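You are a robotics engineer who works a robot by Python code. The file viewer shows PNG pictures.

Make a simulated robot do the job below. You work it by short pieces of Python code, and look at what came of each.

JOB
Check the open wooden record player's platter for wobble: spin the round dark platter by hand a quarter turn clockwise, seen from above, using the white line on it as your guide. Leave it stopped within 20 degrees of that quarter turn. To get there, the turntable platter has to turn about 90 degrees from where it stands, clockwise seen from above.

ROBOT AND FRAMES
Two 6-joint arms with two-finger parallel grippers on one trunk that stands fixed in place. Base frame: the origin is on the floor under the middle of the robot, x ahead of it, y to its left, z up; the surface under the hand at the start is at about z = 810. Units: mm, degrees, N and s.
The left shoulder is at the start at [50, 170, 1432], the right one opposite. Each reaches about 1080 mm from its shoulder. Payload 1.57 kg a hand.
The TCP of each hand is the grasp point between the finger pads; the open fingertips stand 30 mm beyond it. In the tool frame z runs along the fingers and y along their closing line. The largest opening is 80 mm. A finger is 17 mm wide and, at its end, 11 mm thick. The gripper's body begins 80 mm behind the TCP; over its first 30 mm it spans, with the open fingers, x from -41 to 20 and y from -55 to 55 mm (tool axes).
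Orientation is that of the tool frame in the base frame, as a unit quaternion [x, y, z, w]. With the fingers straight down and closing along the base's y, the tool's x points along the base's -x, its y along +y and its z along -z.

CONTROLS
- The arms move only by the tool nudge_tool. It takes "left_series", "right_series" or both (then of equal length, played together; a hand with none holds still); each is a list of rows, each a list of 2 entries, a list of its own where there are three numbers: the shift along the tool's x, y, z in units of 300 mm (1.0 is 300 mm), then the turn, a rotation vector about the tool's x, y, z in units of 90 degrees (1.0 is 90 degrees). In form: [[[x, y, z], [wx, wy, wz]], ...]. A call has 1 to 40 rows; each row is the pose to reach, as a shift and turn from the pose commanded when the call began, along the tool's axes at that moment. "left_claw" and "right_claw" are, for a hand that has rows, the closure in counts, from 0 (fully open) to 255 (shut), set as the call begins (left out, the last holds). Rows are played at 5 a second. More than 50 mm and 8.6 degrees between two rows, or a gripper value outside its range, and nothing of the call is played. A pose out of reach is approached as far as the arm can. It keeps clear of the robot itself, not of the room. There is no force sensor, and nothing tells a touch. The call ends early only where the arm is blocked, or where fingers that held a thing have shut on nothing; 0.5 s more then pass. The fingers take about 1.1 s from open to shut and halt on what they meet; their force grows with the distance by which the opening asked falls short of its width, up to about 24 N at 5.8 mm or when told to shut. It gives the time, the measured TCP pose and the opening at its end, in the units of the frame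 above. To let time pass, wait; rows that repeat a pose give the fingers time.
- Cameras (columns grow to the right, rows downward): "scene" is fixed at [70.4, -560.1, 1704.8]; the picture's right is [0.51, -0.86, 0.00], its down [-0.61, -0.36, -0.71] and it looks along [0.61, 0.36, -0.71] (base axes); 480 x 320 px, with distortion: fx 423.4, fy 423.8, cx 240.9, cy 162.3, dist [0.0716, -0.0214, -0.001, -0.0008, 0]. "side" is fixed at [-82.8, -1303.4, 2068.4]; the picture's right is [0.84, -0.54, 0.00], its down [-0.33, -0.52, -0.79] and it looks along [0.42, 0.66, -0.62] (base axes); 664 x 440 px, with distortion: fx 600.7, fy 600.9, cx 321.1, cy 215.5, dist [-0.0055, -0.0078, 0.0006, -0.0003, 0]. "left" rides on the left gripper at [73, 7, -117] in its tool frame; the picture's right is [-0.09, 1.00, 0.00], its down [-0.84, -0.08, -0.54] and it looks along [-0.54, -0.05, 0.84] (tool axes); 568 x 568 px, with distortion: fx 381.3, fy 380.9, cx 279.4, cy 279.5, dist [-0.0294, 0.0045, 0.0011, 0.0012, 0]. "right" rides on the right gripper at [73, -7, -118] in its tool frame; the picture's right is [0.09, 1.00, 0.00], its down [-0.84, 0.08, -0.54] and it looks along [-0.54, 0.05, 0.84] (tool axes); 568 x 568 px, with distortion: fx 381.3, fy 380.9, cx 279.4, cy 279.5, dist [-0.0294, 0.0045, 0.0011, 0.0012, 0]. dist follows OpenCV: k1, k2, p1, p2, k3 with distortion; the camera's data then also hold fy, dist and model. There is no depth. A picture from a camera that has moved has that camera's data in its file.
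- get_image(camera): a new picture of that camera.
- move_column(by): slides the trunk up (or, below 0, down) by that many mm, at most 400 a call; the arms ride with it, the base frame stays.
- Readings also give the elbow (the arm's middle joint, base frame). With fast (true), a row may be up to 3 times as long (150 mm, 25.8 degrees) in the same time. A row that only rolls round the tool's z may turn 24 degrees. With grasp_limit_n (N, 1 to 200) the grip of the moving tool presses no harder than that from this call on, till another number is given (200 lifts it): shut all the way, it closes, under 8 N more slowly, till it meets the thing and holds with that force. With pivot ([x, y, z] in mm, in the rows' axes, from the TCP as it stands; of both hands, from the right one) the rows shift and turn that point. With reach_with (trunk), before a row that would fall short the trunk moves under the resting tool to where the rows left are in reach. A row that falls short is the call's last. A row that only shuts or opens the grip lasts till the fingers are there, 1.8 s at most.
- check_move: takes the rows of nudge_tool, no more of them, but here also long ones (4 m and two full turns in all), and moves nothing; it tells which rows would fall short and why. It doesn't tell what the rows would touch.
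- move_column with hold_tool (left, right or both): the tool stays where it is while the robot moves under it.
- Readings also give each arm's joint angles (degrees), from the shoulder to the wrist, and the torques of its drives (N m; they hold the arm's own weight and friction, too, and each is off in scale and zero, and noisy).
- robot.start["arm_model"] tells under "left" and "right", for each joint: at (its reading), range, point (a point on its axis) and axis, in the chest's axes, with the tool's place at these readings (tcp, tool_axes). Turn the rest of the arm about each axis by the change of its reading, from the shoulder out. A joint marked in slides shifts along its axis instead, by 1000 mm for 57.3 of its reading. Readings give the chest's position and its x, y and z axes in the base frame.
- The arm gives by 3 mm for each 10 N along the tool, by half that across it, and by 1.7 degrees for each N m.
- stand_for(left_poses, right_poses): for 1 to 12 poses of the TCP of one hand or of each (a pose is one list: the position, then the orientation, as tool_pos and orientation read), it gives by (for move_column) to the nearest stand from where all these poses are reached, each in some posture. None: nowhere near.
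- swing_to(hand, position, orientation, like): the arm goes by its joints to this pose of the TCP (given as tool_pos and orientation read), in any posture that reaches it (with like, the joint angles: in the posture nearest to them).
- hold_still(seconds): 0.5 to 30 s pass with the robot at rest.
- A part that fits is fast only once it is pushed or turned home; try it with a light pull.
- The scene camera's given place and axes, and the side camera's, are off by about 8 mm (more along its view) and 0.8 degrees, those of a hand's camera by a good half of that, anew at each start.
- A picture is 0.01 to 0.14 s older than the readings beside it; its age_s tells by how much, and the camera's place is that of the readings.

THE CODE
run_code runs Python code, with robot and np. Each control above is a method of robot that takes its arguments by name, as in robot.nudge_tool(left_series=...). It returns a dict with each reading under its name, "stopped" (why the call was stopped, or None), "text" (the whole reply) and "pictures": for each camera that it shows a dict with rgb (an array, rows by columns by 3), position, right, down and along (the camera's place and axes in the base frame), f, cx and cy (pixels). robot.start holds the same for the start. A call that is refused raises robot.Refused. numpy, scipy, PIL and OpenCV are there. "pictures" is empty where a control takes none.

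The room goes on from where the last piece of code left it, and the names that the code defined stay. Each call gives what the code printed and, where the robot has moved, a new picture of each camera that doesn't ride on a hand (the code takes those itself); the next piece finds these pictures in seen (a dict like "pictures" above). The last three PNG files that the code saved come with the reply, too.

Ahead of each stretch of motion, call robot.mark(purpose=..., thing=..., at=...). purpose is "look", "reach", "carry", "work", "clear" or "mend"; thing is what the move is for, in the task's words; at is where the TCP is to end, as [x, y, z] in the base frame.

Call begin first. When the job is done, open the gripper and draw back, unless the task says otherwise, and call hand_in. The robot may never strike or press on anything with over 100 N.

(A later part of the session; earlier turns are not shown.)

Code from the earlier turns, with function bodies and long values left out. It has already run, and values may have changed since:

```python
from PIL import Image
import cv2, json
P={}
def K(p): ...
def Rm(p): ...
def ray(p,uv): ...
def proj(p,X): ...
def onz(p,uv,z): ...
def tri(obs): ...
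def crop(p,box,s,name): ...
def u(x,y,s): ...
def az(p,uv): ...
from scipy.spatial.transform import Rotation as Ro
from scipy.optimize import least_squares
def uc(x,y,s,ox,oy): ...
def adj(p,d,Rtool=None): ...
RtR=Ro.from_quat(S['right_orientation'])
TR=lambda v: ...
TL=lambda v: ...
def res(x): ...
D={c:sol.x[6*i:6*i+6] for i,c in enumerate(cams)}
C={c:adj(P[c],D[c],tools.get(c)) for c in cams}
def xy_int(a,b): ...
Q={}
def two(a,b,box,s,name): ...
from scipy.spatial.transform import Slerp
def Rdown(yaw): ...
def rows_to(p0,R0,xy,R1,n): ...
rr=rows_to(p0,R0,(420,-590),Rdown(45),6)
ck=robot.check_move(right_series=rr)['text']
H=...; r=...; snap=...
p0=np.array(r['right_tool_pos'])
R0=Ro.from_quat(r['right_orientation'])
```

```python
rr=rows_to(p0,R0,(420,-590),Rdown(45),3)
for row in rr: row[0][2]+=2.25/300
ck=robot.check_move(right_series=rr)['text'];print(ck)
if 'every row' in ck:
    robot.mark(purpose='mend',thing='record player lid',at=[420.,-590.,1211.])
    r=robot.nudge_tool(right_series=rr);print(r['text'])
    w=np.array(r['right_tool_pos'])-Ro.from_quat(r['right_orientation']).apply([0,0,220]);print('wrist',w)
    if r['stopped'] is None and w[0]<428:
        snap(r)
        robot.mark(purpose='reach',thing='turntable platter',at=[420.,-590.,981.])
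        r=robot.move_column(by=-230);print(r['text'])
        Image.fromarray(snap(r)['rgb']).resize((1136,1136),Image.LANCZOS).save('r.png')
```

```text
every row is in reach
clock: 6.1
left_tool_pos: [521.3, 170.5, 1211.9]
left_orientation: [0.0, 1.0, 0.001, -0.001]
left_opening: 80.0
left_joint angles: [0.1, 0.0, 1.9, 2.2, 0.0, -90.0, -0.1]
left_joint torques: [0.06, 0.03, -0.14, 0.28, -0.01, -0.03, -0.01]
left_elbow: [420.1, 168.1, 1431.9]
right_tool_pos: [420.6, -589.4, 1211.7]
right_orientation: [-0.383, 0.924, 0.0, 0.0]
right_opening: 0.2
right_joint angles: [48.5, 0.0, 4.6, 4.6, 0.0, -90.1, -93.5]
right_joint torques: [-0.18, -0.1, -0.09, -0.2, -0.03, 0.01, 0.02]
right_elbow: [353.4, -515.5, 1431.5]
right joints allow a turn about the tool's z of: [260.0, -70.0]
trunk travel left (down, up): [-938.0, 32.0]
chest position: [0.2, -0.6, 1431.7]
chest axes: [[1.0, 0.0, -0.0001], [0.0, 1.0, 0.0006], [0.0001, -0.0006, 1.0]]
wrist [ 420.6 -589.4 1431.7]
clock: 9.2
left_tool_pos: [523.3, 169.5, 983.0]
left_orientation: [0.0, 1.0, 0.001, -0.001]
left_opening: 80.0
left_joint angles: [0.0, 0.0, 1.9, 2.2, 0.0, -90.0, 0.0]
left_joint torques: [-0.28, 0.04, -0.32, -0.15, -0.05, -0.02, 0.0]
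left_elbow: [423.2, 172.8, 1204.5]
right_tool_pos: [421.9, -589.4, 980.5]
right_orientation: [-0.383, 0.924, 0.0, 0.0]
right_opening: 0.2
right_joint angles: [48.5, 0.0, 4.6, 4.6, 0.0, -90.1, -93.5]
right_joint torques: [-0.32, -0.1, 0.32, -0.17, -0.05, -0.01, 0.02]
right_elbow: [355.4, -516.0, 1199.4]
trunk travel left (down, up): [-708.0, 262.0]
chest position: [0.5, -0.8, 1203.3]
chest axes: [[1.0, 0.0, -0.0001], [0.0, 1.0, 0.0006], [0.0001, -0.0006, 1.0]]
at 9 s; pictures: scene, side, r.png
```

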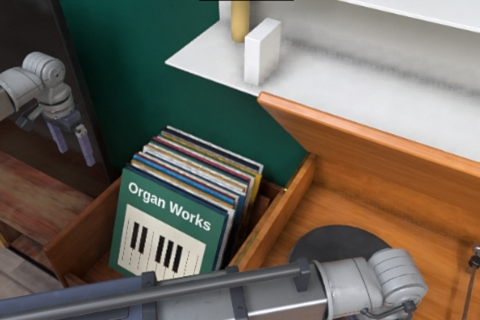

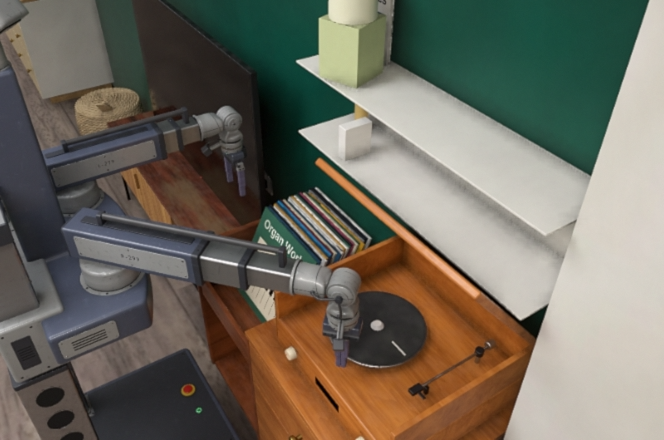

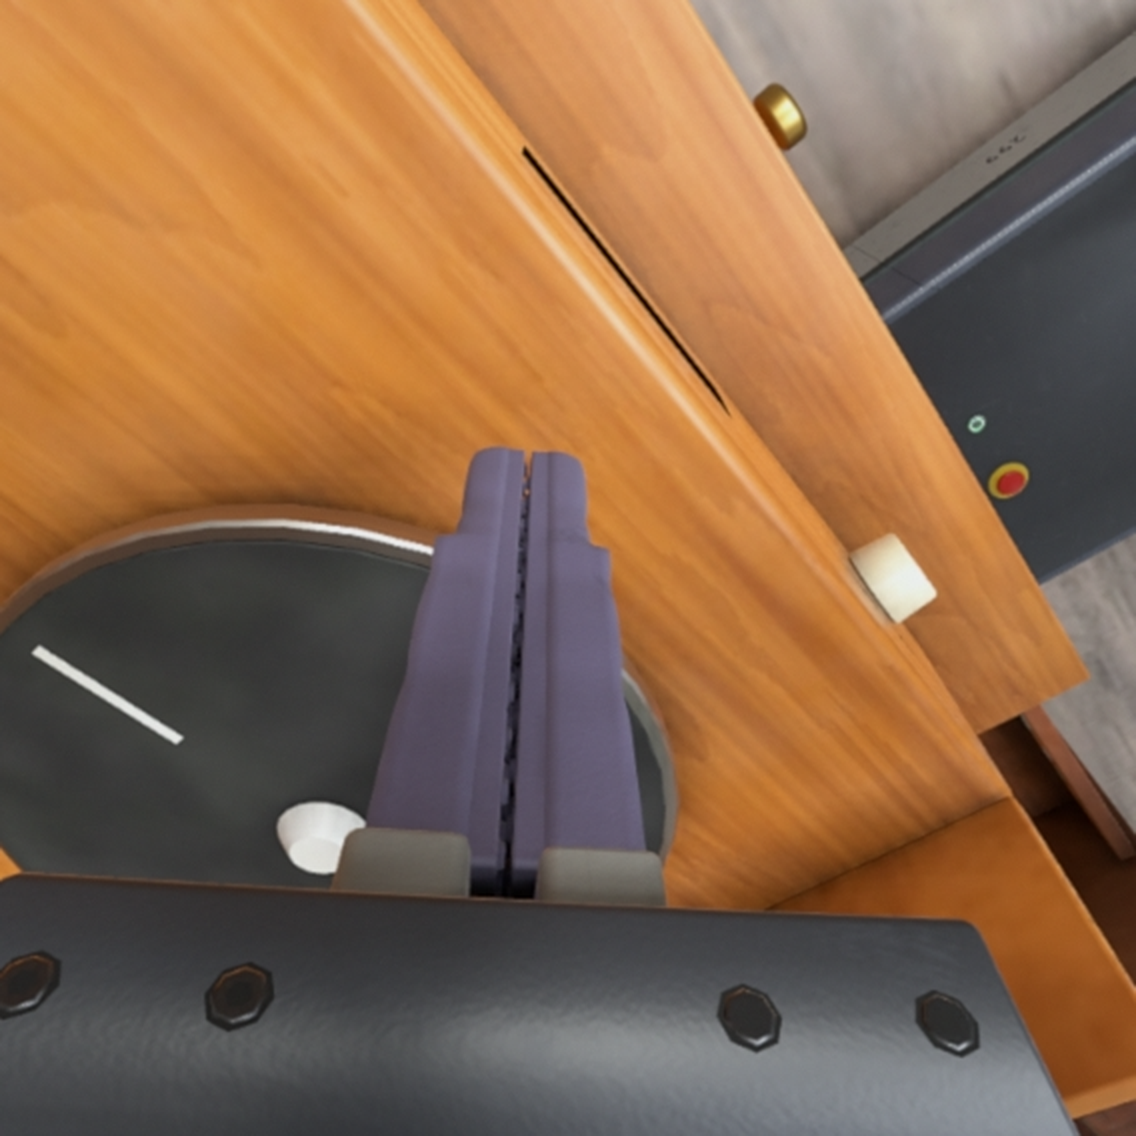

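```python
from scipy.ndimage import map_coordinates
def toolR(p):
    # tool rotation from camera axes
    return Ro.from_matrix(Rm(p).T@Rm(P['right']))*RtR
def cal(p): return adj(p,D['right'],toolR(p))
def ortho(p,z,c,half=140,res=0.5):
    g=np.arange(-half,half,res); X,Y=np.meshgrid(c[0]-g,c[1]-g,indexing='ij')
    uv=proj(p,np.c_[X.ravel(),Y.ravel(),np.full(X.size,z)]).reshape(*X.shape,2).astype(np.float32)
    return cv2.remap(p['rgb'],uv[...,0],uv[...,1],cv2.INTER_CUBIC),X,Y
def line(p,z,c):
    im,X,Y=ortho(p,z,c); rr_=np.hypot(X-c[0],Y-c[1])
    m=(im.min(2)>150)&(rr_>40)&(rr_<116)
    n,lab,stt,_=cv2.connectedComponentsWithStats(m.astype(np.uint8))
    k=1+np.argmax(stt[1:,4]); pts=np.c_[X[lab==k],Y[lab==k]]
    mu=pts.mean(0); w,v=np.linalg.eigh(np.cov(pts.T)); d=v[:,1]*np.sign(v[:,1]@(mu-c)); Ln=np.sqrt(12*w[1])
    return mu,d,Ln
def rim(p,z,c,r0=105,r1=130):
    pts=[]; rs=np.arange(r0,r1,0.25)
    for a in np.radians(np.arange(0,360,2)):
        X=np.c_[c[0]+rs*np.cos(a),c[1]+rs*np.sin(a),np.full(len(rs),z)]; uv=proj(p,X)
        if uv.min()<1 or uv[:,0].max()>566 or uv[:,1].max()>432: continue
        v=np.stack([map_coordinates(p['rgb'][...,k].astype(float),[uv[:,1],uv[:,0]],order=1) for k in range(3)],1)
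        if (v[:,2]-v[:,1]).max()>10 or v[:8,0].mean()>95 or abs(v[:8,0]-v[:8,2]).mean()>10: continue
        b=v[:20,0].mean(); i=np.argmax(v[:,0]>b+22)
        if i>0: pts.append(X[i,:2])
    pts=np.array(pts)
    s=least_squares(lambda x:np.hypot(*(pts-x[:2]).T)-x[2],[c[0],c[1],118],loss='soft_l1',f_scale=.4)
    return s.x.round(2),len(pts),np.std(s.fun).round(2)
cen=np.array([577.,-523.])
for z in (921,925,929):
    print('z',z)
    for p,_ in H[1:]:
        q=cal(p); mu,d,Ln=line(q,z,cen); print(mu.round(1),np.degrees(np.arctan2(d[1],d[0])).round(1),Ln.round(2),rim(q,z,cen))
q=cal(H[0][0]); mu,d,Ln=line(q,925,np.array([566,-520.])); print('start',mu.round(1),np.degrees(np.arctan2(d[1],d[0])).round(1),Ln.round(2),rim(q,925,[566,-520.]))
obs=[]
for p,_ in H[1:]:
    q=cal(p);mu,d,Ln=line(q,925,cen);obs.append((q,proj(q,[*mu,925])[0]))
print(tri(obs))
Image.fromarray(np.hstack([ortho(cal(p),925,cen)[0] for p,_ in H[2:]])).save('o.png')
crop(seen['scene'],(240,60,480,300),5,'sc.png')
```

```text
z 921
[ 576.8 -607.2] -89.3 49.98 (array([ 576.39, -522.14,  120.81]), 114, np.float64(0.36))
[ 579.1 -605.4] -89.4 50.83 (array([ 578.58, -519.97,  121.08]), 132, np.float64(0.3))
[ 577.6 -607.3] -89.5 50.48 (array([ 565.42, -531.39,  110.42]), 28, np.float64(0.87))
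z 925
[ 574.9 -607.5] -89.3 49.17 (array([ 574.46, -523.33,  119.61]), 113, np.float64(0.31))
[ 577.  -605.5] -89.4 50.28 (array([ 576.51, -521.23,  119.84]), 133, np.float64(0.36))
[ 573.  -608.8] -89.8 49.12 (array([ 558.91, -537.85,  103.82]), 27, np.float64(0.69))
z 929
[ 573.  -607.8] -89.2 48.94 (array([ 572.56, -524.62,  118.39]), 113, np.float64(0.33))
[ 574.9 -605.9] -89.5 49.32 (array([ 574.42, -522.42,  118.66]), 129, np.float64(0.32))
[ 568.1 -608.9] -89.6 47.88 (array([ 552.22, -545.19,   96.17]), 23, np.float64(0.61))
start [ 566.6 -604.3] -90.0 49.81 (array([ 567.85, -519.47,  120.06]), 160, np.float64(0.31))
(array([ 578.2, -606.7,  920.6]), array([1.1, 1.8, 1.2]))
at 9 s; pictures: o.png, sc.png
```

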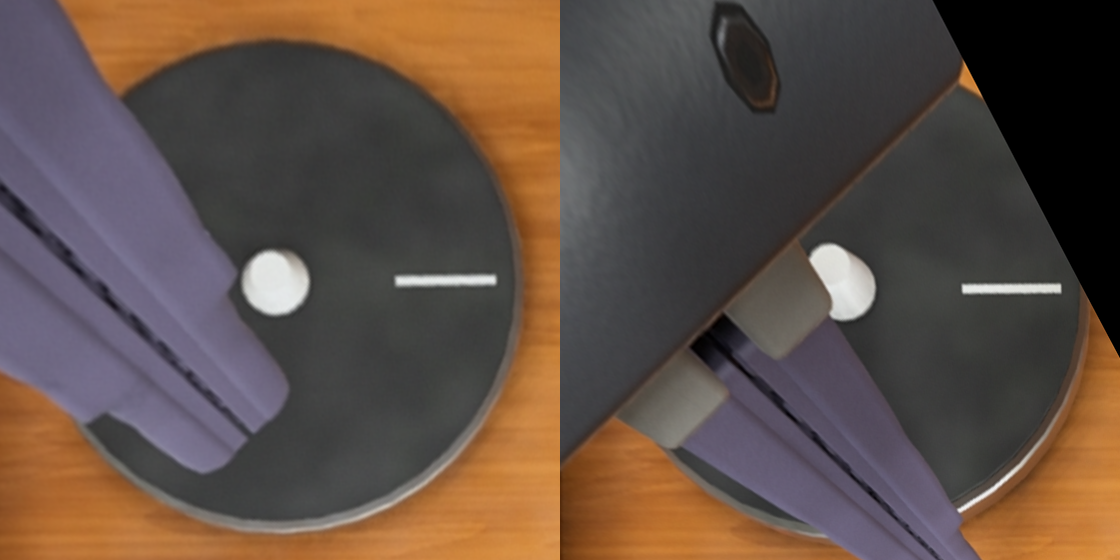

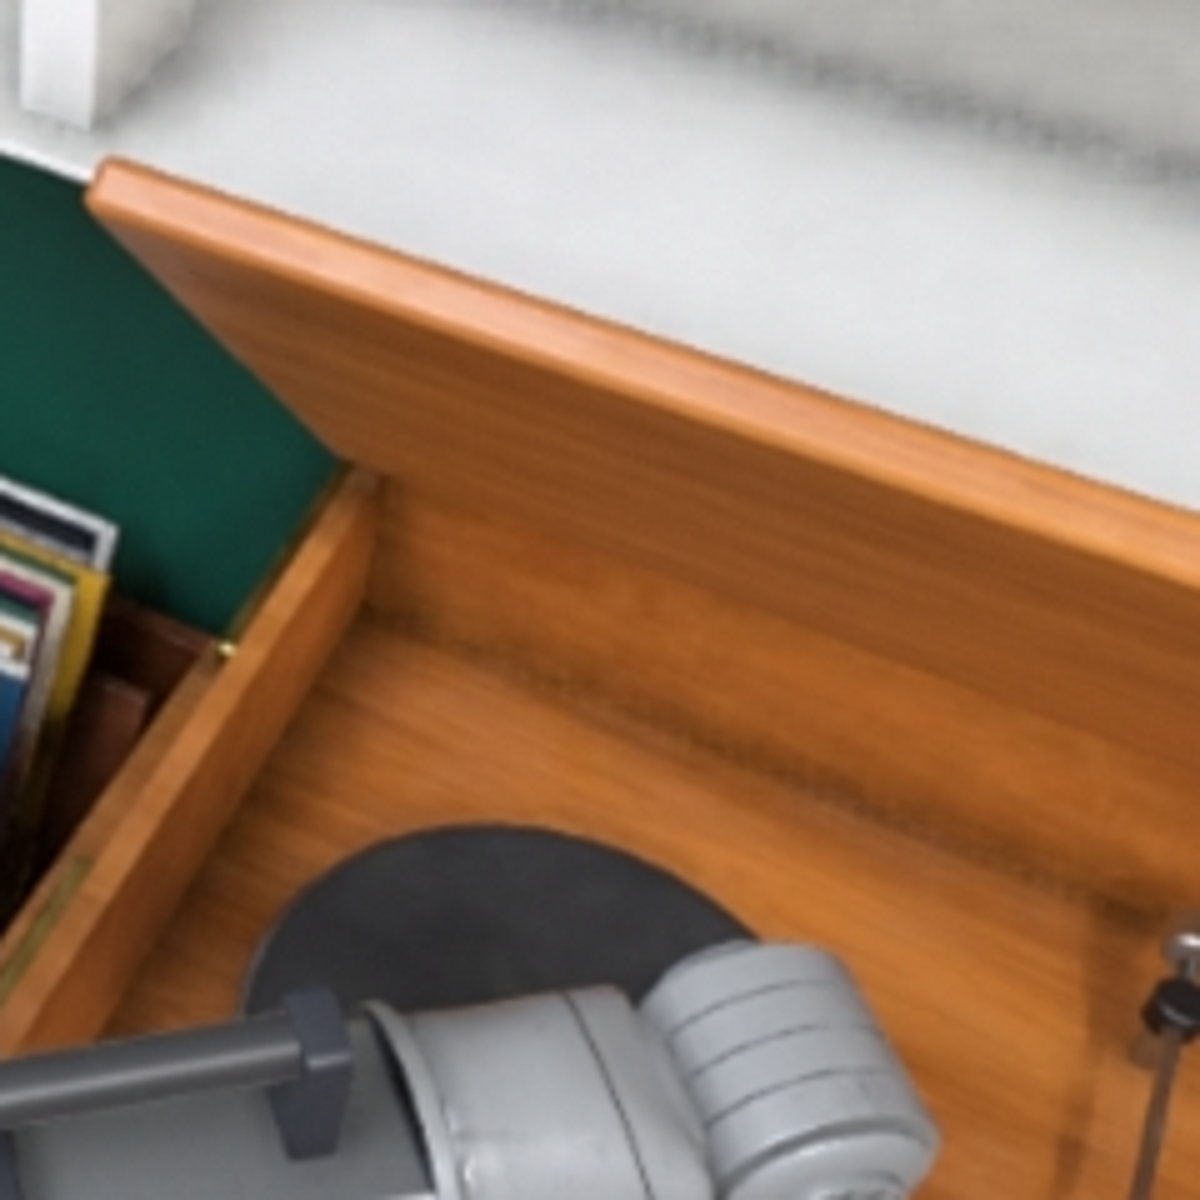

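```python
cen=np.array([577.,-522.5]);rad=97.
st=cen+rad*np.array([np.cos(np.radians(225)),np.sin(np.radians(225))])
p0=np.array([421.3,-589.4,980.5])
rr=rows_to(p0,Rdown(45),st,Rdown(45),6)
ck=robot.check_move(right_series=rr)['text'];print(ck,st)
if 'every row' in ck:
    robot.mark(purpose='reach',thing='turntable platter',at=[float(st[0]),float(st[1]),950.])
    r=robot.nudge_tool(right_series=rr);print(r['text'])
    Image.fromarray(snap(r)['rgb']).resize((1136,1136),Image.LANCZOS).save('r.png')
    obs=[]
    for p,_ in H[1:]:
        q=cal(p);mu,d,Ln=line(q,921,cen);obs.append((q,proj(q,[*mu,921])[0]))
    print(tri(obs),tri(obs[-2:]))
    for z in (919,921,923,925):
        print('z',z)
        for p,_ in H[2:]:
            q=cal(p); mu,d,Ln=line(q,z,cen); print(mu.round(1),np.degrees(np.arctan2(d[1],d[0])).round(1),Ln.round(2),rim(q,z,cen))
```

```text
every row is in reach [ 508.41064222 -591.08935778]
clock: 11.2
left_tool_pos: [523.4, 169.5, 982.9]
left_orientation: [0.0, 1.0, 0.001, -0.001]
left_opening: 80.0
left_joint angles: [0.0, 0.0, 1.9, 2.2, 0.0, -90.0, 0.0]
left_joint torques: [0.08, 0.04, 0.17, 0.01, -0.01, -0.02, -0.01]
left_elbow: [423.2, 172.8, 1204.5]
right_tool_pos: [508.4, -590.4, 981.2]
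right_orientation: [-0.383, 0.924, 0.0, 0.0]
right_opening: 0.2
right_joint angles: [42.6, 0.0, 6.4, 6.4, 0.0, -90.1, -87.6]
right_joint torques: [0.53, -0.06, -0.11, -0.27, -0.03, 0.01, 0.01]
right_elbow: [434.8, -523.2, 1201.9]
right joints allow a turn about the tool's z of: [260.0, -80.0]
trunk travel left (down, up): [-708.0, 262.0]
chest position: [0.7, -0.8, 1203.4]
chest axes: [[1.0, 0.0, -0.0002], [0.0, 1.0, 0.0006], [0.0002, -0.0006, 1.0]]
(array([ 578. , -606.4,  920.8]), array([1.1, 1.5, 0.8, 0.4])) (array([ 577.2, -606.8,  921.5]), array([0.5, 0.5]))
z 919
[ 580.1 -605.3] -89.3 50.64 (array([ 579.6 , -519.33,  121.65]), 133, np.float64(0.39))
[ 580.1 -606.9] -89.8 50.67 (array([ 565.95, -534.57,  107.1 ]), 29, np.float64(0.84))
[ 579.1 -605.5] -89.6 51.24 (array([ 577.68, -519.11,  122.76]), 126, np.float64(0.36))
z 921
[ 579.1 -605.4] -89.4 50.83 (array([ 578.57, -519.96,  121.06]), 132, np.float64(0.31))
[ 577.6 -607.3] -89.5 50.48 (array([ 563.17, -535.82,  105.77]), 28, np.float64(0.83))
[ 577.7 -606.2] -89.4 51.28 (array([ 576.32, -520.55,  121.4 ]), 125, np.float64(0.45))
z 923
[ 578.1 -605.5] -89.4 50.63 (array([ 577.53, -520.61,  120.46]), 132, np.float64(0.3))
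[ 575.3 -608.4] -89.5 50.21 (array([ 561.28, -536.17,  105.4 ]), 28, np.float64(0.75))
[ 576.2 -606.9] -89.3 51.38 (array([ 574.92, -522.  ,  120.  ]), 125, np.float64(0.35))
z 925
[ 577.  -605.5] -89.4 50.28 (array([ 576.49, -521.23,  119.84]), 133, np.float64(0.37))
[ 573.  -608.8] -89.8 49.12 (array([ 559.18, -537.5 ,  104.2 ]), 27, np.float64(0.66))
[ 574.8 -607.8] -89.4 50.33 (array([ 573.57, -523.42,  118.61]), 122, np.float64(0.32))
at 11 s; pictures: scene, side, r.png
```

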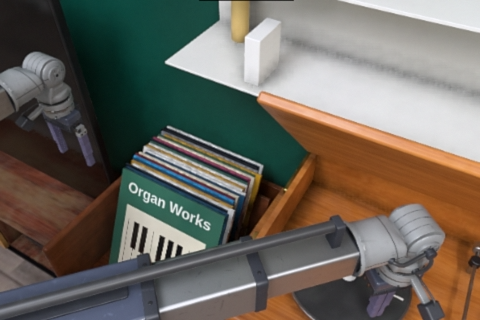

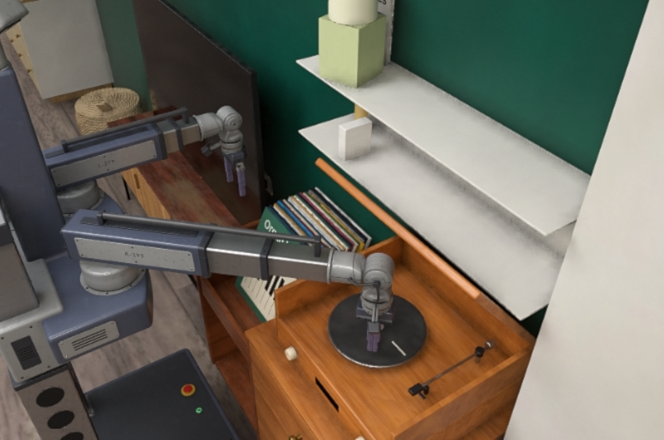

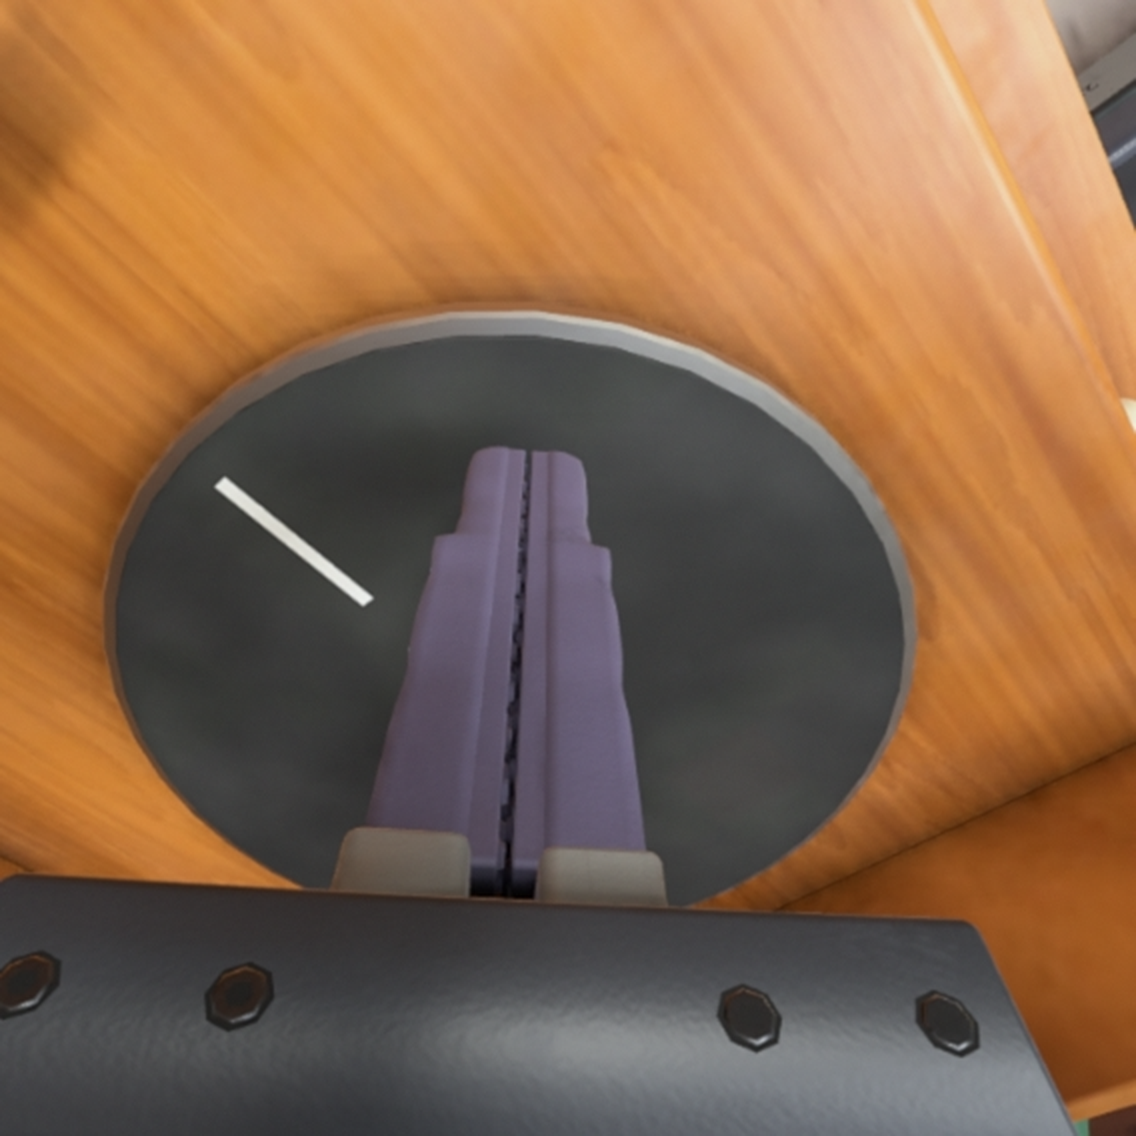

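```python
ref=cal(H[-1][0]); cen=np.array([576.5,-521.])
r=robot.move_column(by=-31);print(r['text'])
p=snap(r)
Image.fromarray(p['rgb']).resize((1136,1136),Image.LANCZOS).save('r.png')
print('ref',rim(ref,921.5,cen))
def drop(p,dz):
    q=dict(ref);q['rgb']=p['rgb'];q['position']=ref['position']-[0,0,dz];return q
for dz in (28,29,30,31,32):
    q=drop(p,dz);print(dz,rim(q,921.5,cen),line(q,921.5,cen)[0].round(2))
print(line(ref,921.5,cen)[0].round(2))
```

```text
clock: 12.4
left_tool_pos: [521.1, 171.5, 956.2]
left_orientation: [0.0, 1.0, 0.001, -0.001]
left_opening: 80.0
left_joint angles: [0.1, 0.0, 1.9, 2.3, 0.0, -90.0, -0.1]
left_joint torques: [0.45, 0.05, -0.1, -0.04, 0.0, 0.0, -0.04]
left_elbow: [424.4, 170.4, 1176.2]
right_tool_pos: [507.2, -592.1, 956.0]
right_orientation: [-0.383, 0.924, 0.0, -0.001]
right_opening: 0.2
right_joint angles: [42.6, 0.0, 6.4, 6.4, 0.0, -90.1, -87.6]
right_joint torques: [0.5, -0.08, 0.65, 0.48, -0.11, 0.02, 0.0]
right_elbow: [432.9, -523.4, 1176.4]
trunk travel left (down, up): [-681.0, 289.0]
chest position: [-0.3, -0.9, 1174.8]
chest axes: [[1.0, 0.0, 0.0002], [0.0, 1.0, 0.0], [-0.0002, 0.0, 1.0]]
stopped: the arm was blocked; the commanded pose is now the measured one
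ref (array([ 575.95, -520.91,  121.04]), 125, np.float64(0.45))
28 (array([ 574.53, -523.06,  119.08]), 98, np.float64(0.29)) [ 572.31 -607.07]
29 (array([ 573.73, -523.89,  118.26]), 98, np.float64(0.27)) [ 571.5  -607.33]
30 (array([ 572.92, -524.69,  117.48]), 99, np.float64(0.36)) [ 570.71 -607.65]
31 (array([ 572.13, -525.55,  116.66]), 97, np.float64(0.27)) [ 569.93 -607.96]
32 (array([ 571.33, -526.34,  115.85]), 97, np.float64(0.27)) [ 569.1  -608.43]
[ 577.28 -606.85]
at 12 s; pictures: scene, side, r.png
```

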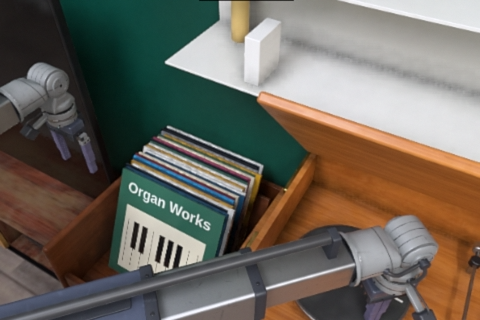

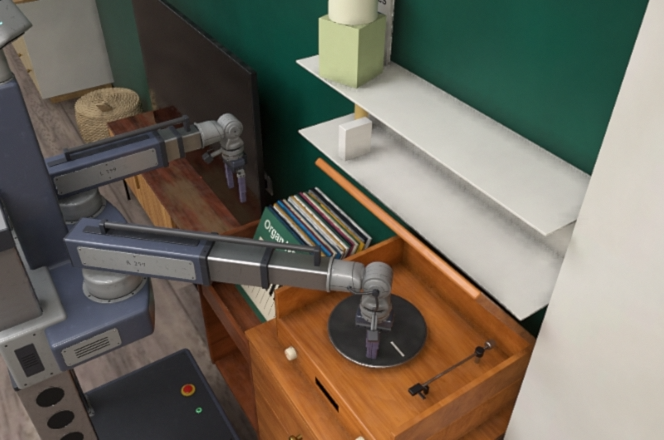

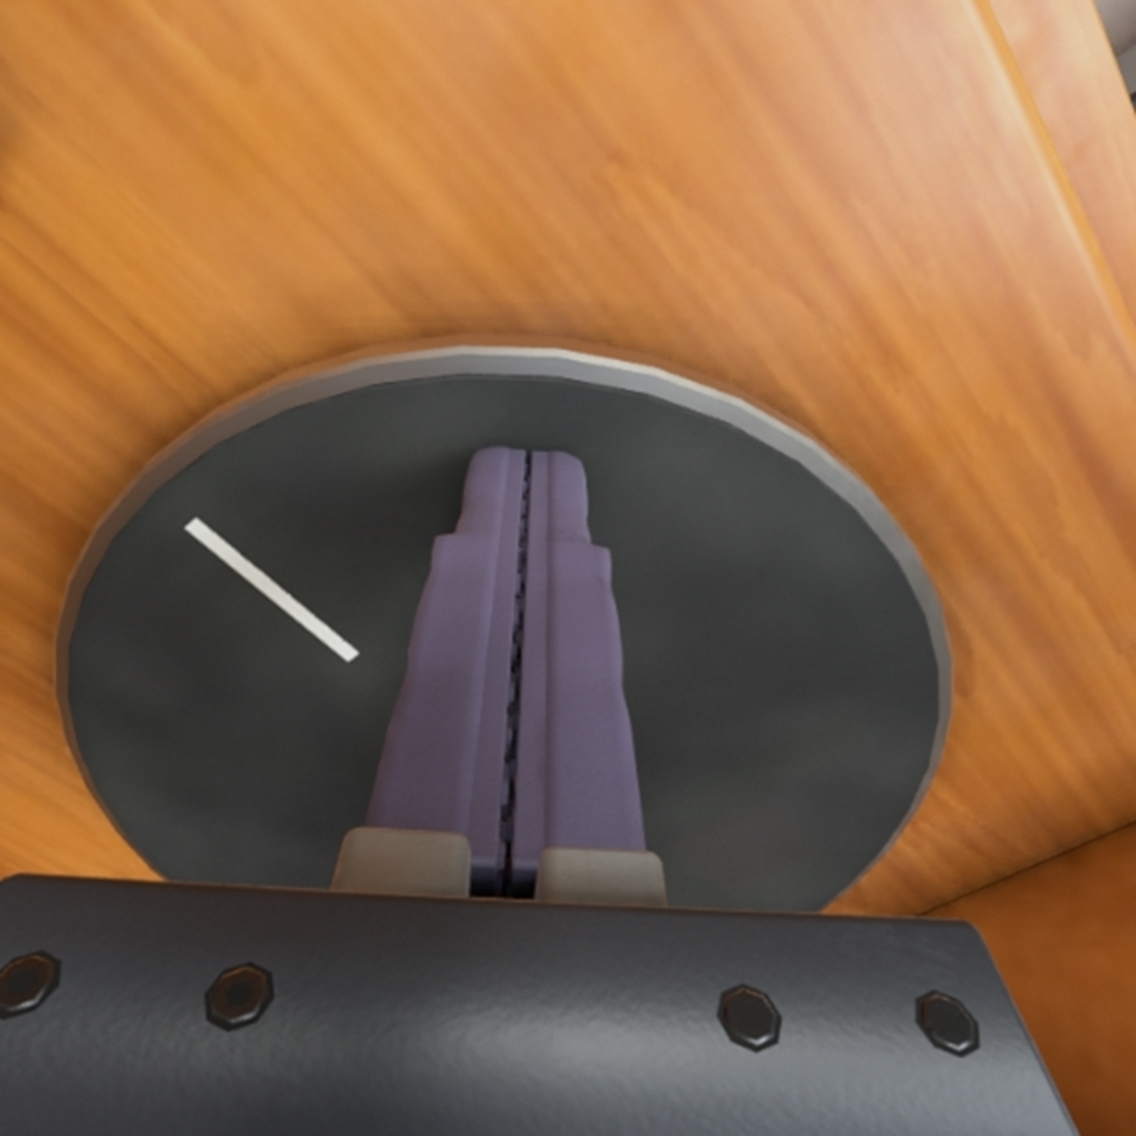

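```python
p=robot.get_image(camera='right')['pictures']['right'];q=cal(p)
cc=rim(q,922,cen);mu,d,Ln=line(q,922,cen);a0=np.degrees(np.arctan2(*(mu-cc[0][:2])[::-1]))
print(cc,mu,a0,np.degrees(np.arctan2(d[1],d[0])))
turn=a0+180
cen=np.array([576.,-522.]);p0=np.array([507.6,-591.5]);v=Rdown(45).inv().apply([*(cen-p0),0]);print(v,turn)
n=20;s=np.arange(1,n+1)/n;s=3*s**2-2*s**3
rr=[]
for k in s:
    sh=v-Ro.from_euler('z',turn*k,degrees=True).apply(v)
    rr.append([[sh[0]/300,sh[1]/300,0],[0,0,turn*k/90]])
ck=robot.check_move(right_series=rr)['text'];print(ck)
end=np.r_[p0,956]+Rdown(45).apply(sh)
if 'every row' in ck and 80<turn<95:
    robot.mark(purpose='work',thing='turntable platter',at=end.round(1).tolist())
    r=robot.nudge_tool(right_series=rr);print(r['text'])
    p=snap(r);q=cal(p)
    Image.fromarray(p['rgb']).resize((1136,1136),Image.LANCZOS).save('r.png')
    cc=rim(q,922,cen);mu,d,Ln=line(q,922,cen)
    print(cc,mu,np.degrees(np.arctan2(*(mu-cc[0][:2])[::-1])),np.degrees(np.arctan2(d[1],d[0])))
```

```text
(array([ 576.39, -520.39,  120.53]), 107, np.float64(0.31)) [ 574.35997596 -605.27463942] -91.36997275331144 -91.89215772323719
[-97.51002513   0.77781746   0.        ] 88.63002724668856
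every row is in reach
clock: 16.6
left_tool_pos: [521.0, 171.5, 956.2]
left_orientation: [0.0, 1.0, 0.001, -0.001]
left_opening: 80.0
left_joint angles: [0.1, 0.0, 1.9, 2.3, 0.0, -90.0, -0.1]
left_joint torques: [0.13, 0.04, -0.08, -0.16, -0.01, -0.02, -0.01]
left_elbow: [420.9, 167.2, 1174.1]
right_tool_pos: [506.2, -455.4, 956.1]
right_orientation: [0.371, 0.929, -0.002, 0.0]
right_opening: 0.2
right_joint angles: [32.0, 0.0, 3.9, 3.9, -0.2, -90.0, 11.5]
right_joint torques: [-0.73, -0.09, -1.36, -1.76, 0.1, -0.36, 0.02]
right_elbow: [419.2, -401.1, 1175.3]
right joints allow a turn about the tool's z of: [160.0, -180.0]
trunk travel left (down, up): [-681.0, 289.0]
chest position: [-0.4, -0.9, 1174.7]
chest axes: [[1.0, 0.0, 0.0003], [0.0, 1.0, 0.0], [-0.0003, 0.0, 1.0]]
(array([ 575.64, -522.82,  119.67]), 106, np.float64(0.21)) [ 490.57471264 -520.89022989] 178.70042499514875 177.97039617033937
at 17 s; pictures: scene, side, r.png
```

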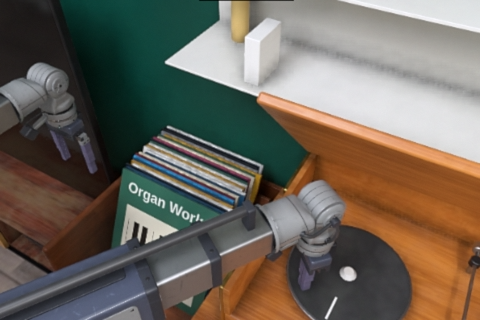

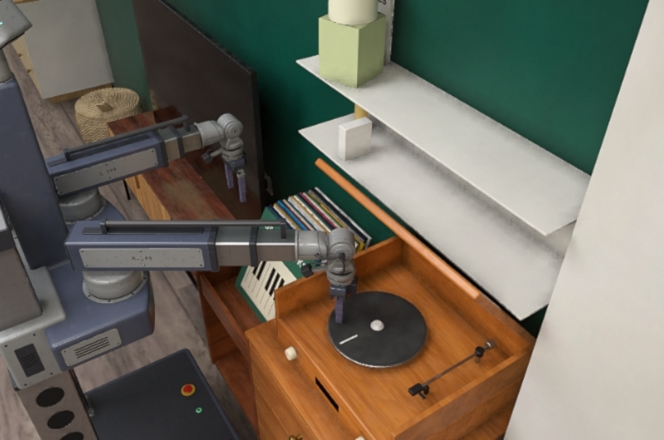

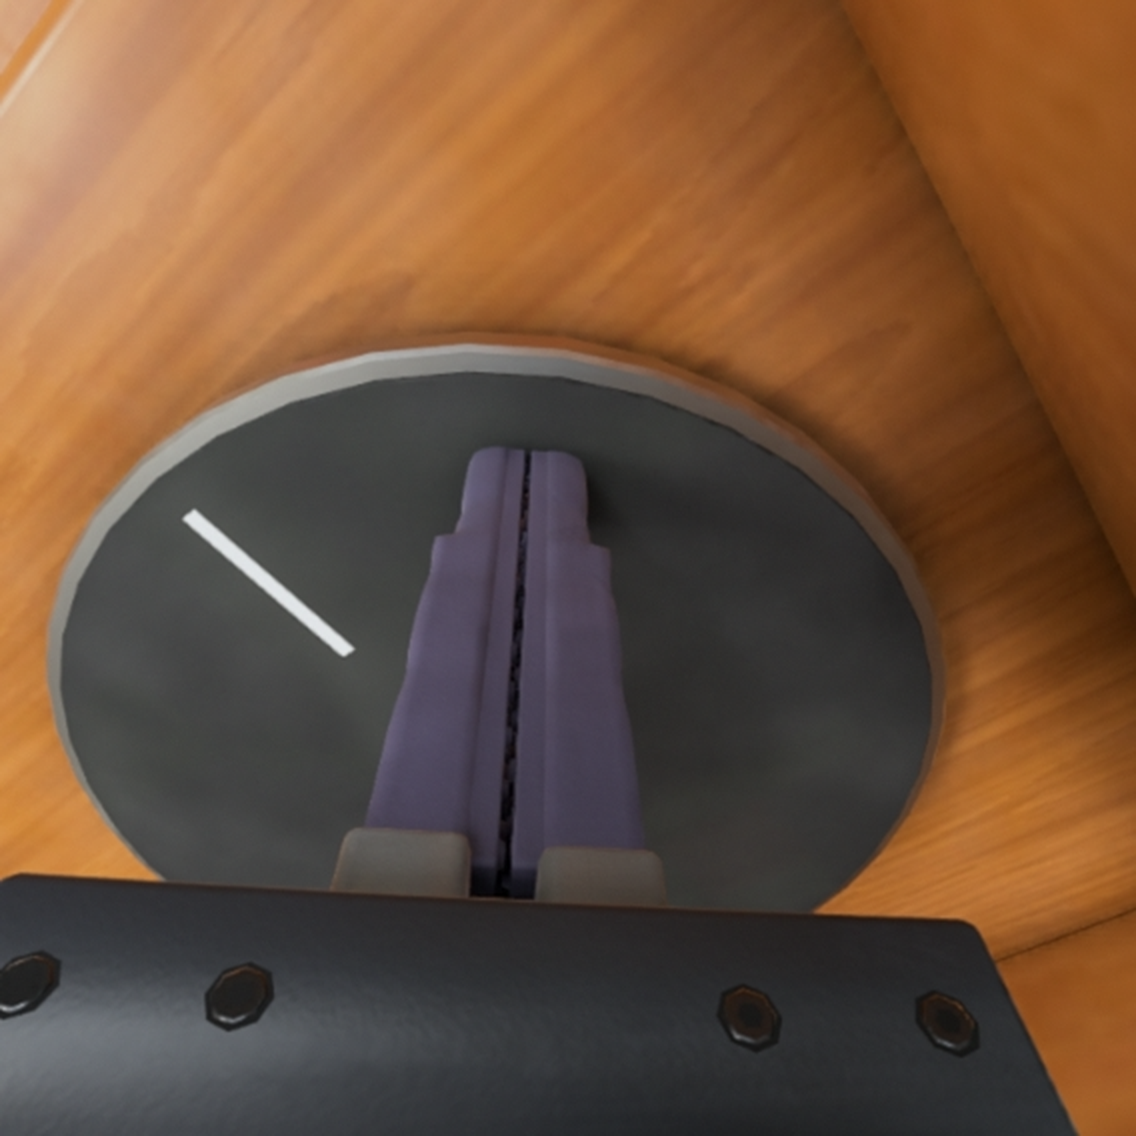

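```python
robot.mark(purpose='clear',thing='turntable platter',at=[385.,-460.,1081.])
r=robot.move_column(by=25);print(r['right_tool_pos'],r['right_orientation'],r['stopped'])
if r['stopped'] is None:
    p0=np.array(r['right_tool_pos'])
    rr=rows_to(p0,Rdown(45-turn),(385,-460),Rdown(45-turn),7)
    ck=robot.check_move(right_series=rr)['text'];print(ck)
    if 'every row' in ck:
        r=robot.nudge_tool(right_series=rr,right_claw=0);print(r['right_tool_pos'],r['right_orientation'],r['stopped'])
        q=cal(snap(r));mu,d,Ln=line(q,922,cen);print('line',mu,np.degrees(np.arctan2(d[1],d[0])),Ln)
        sA=robot.get_image(camera='side')['pictures']['side']
        if r['stopped'] is None and r['right_tool_pos'][0]<400:
            r=robot.move_column(by=100);print(r['text'])
            p=snap(r);q=cal(p);mu,d,Ln=line(q,922,cen);print('line',mu,np.degrees(np.arctan2(d[1],d[0])),Ln,rim(q,922,cen))
            Image.fromarray(p['rgb']).resize((1136,1136),Image.LANCZOS).save('r.png')
            sB=robot.get_image(camera='side')['pictures']['side']
            for nm,pp,c in (('start',P['side'],np.array([566,-520.])),('drawn',sA,cen),('end',sB,cen)):
                qq=adj(pp,D['side']);mu,d,Ln=line(qq,925,c);print(nm,mu.round(1),np.degrees(np.arctan2(d[1],d[0])).round(1),Ln.round(1))
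            two(P['side'],sB,(240,130,560,440),3,'sd.png')
```

```text
[505.7, -456.2, 980.7] [0.371, 0.929, -0.002, 0.0] None
every row is in reach
[387.0, -459.2, 980.8] [0.37, 0.929, 0.0, 0.0] None
line [ 492.72772277 -522.4845297 ] 178.04831523333013 51.03363168882873
clock: 21.3
left_tool_pos: [522.9, 169.0, 1081.3]
left_orientation: [0.0, 1.0, 0.001, -0.001]
left_opening: 80.0
left_joint angles: [0.0, 0.0, 1.9, 2.3, 0.0, -90.0, 0.0]
left_joint torques: [-0.31, 0.03, -0.13, -0.17, -0.03, -0.02, 0.0]
left_elbow: [421.4, 171.1, 1303.0]
right_tool_pos: [386.2, -457.9, 1080.4]
right_orientation: [0.37, 0.929, -0.001, 0.0]
right_opening: 79.8
right_joint angles: [40.8, 0.0, 1.2, 1.2, 0.0, -89.9, 2.7]
right_joint torques: [-0.38, -0.08, -0.14, 0.07, -0.01, 0.0, 0.05]
right_elbow: [312.8, -393.8, 1302.0]
trunk travel left (down, up): [-806.0, 164.0]
chest position: [1.0, -0.9, 1301.0]
chest axes: [[1.0, 0.0, -0.0001], [0.0, 1.0, 0.0004], [0.0001, -0.0004, 1.0]]
line [ 492.1619479 -522.900906 ] 178.26119054660472 50.8759630076149 (array([ 578.1 , -524.7 ,  121.77]), 136, np.float64(0.77))
start [ 566.2 -604.6] -90.1 48.7
drawn [ 489.2 -519.6] 178.9 47.5
end [ 488.9 -519.6] 178.8 47.7
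at 21 s; pictures: scene, side, r.png, sd.png
```

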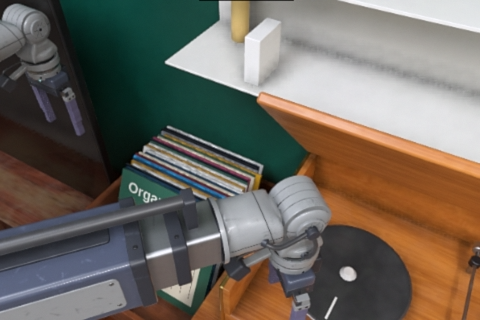

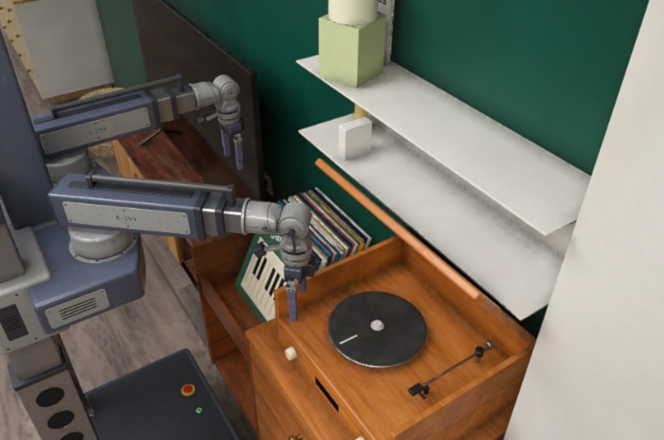

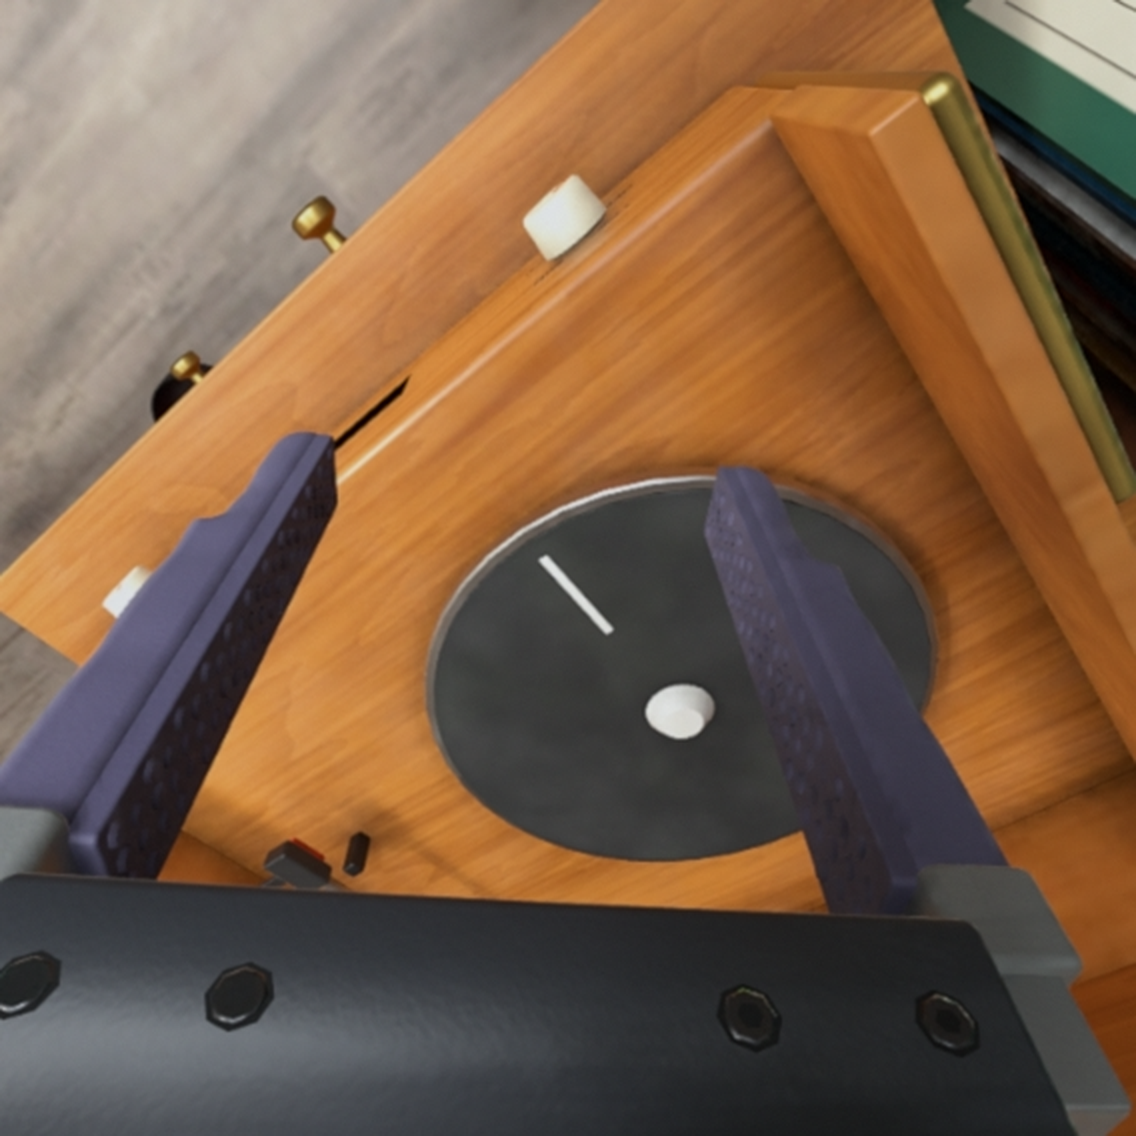

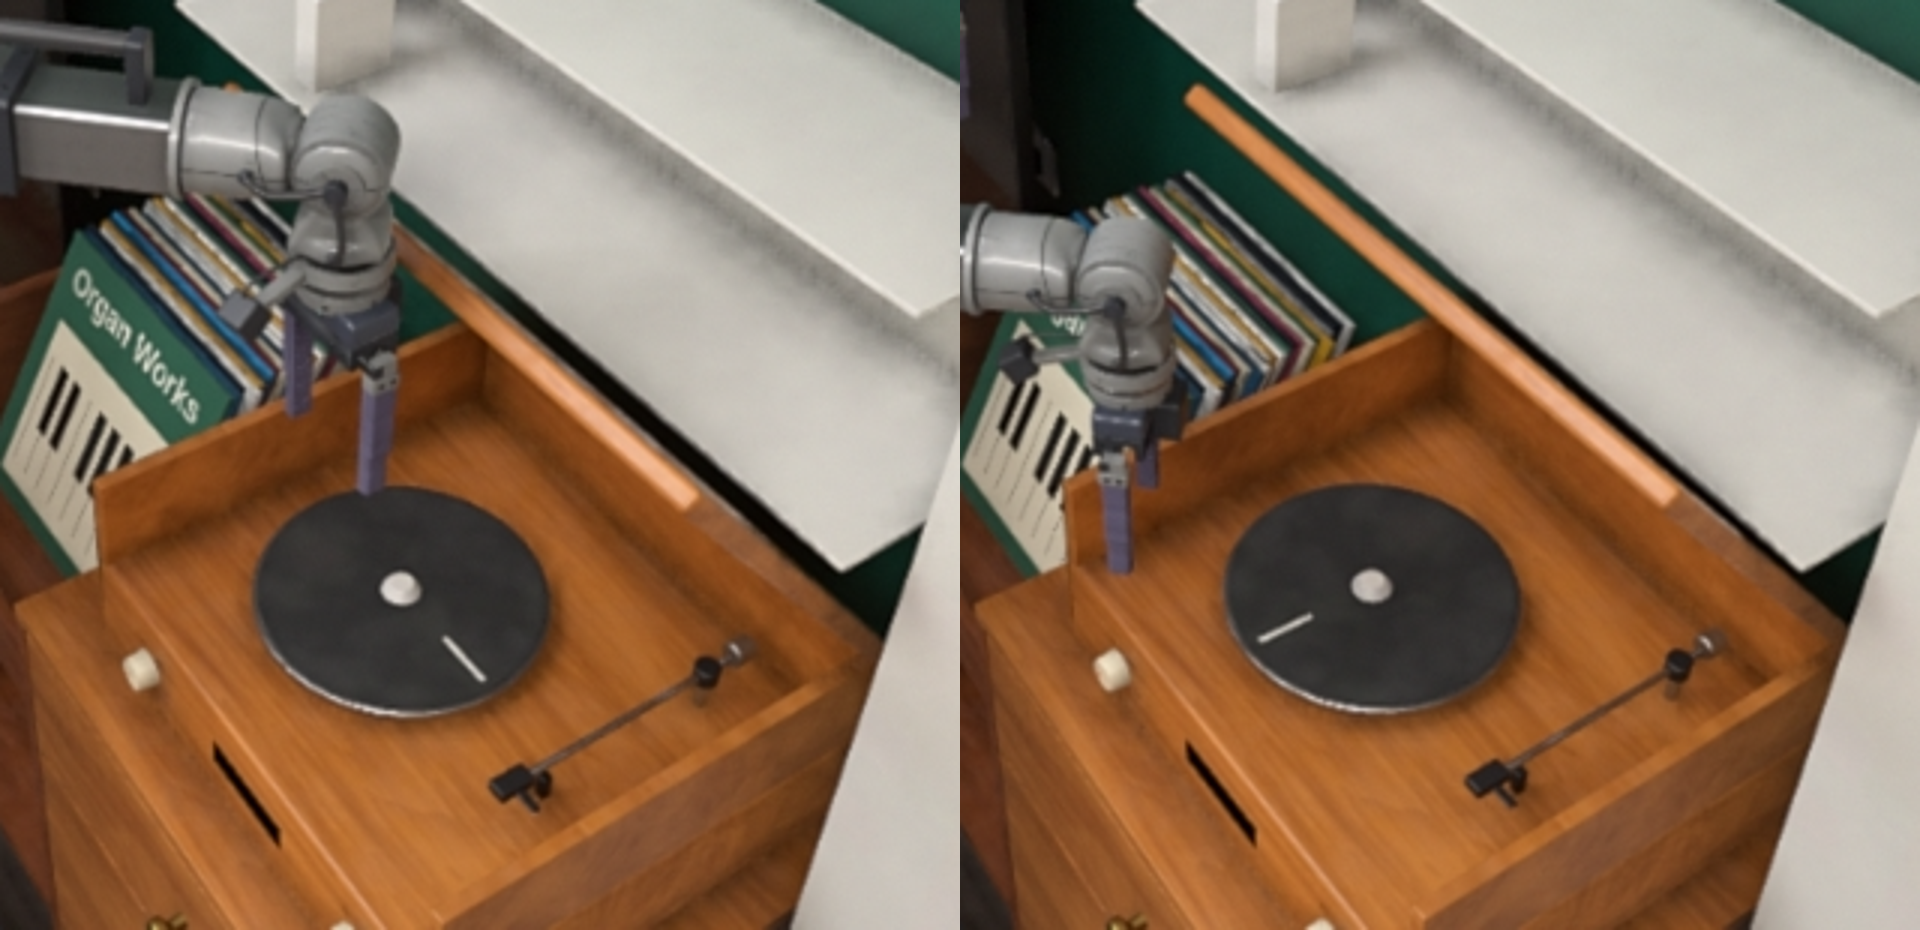

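Request:
hand_in()

```text
Handed in.
```

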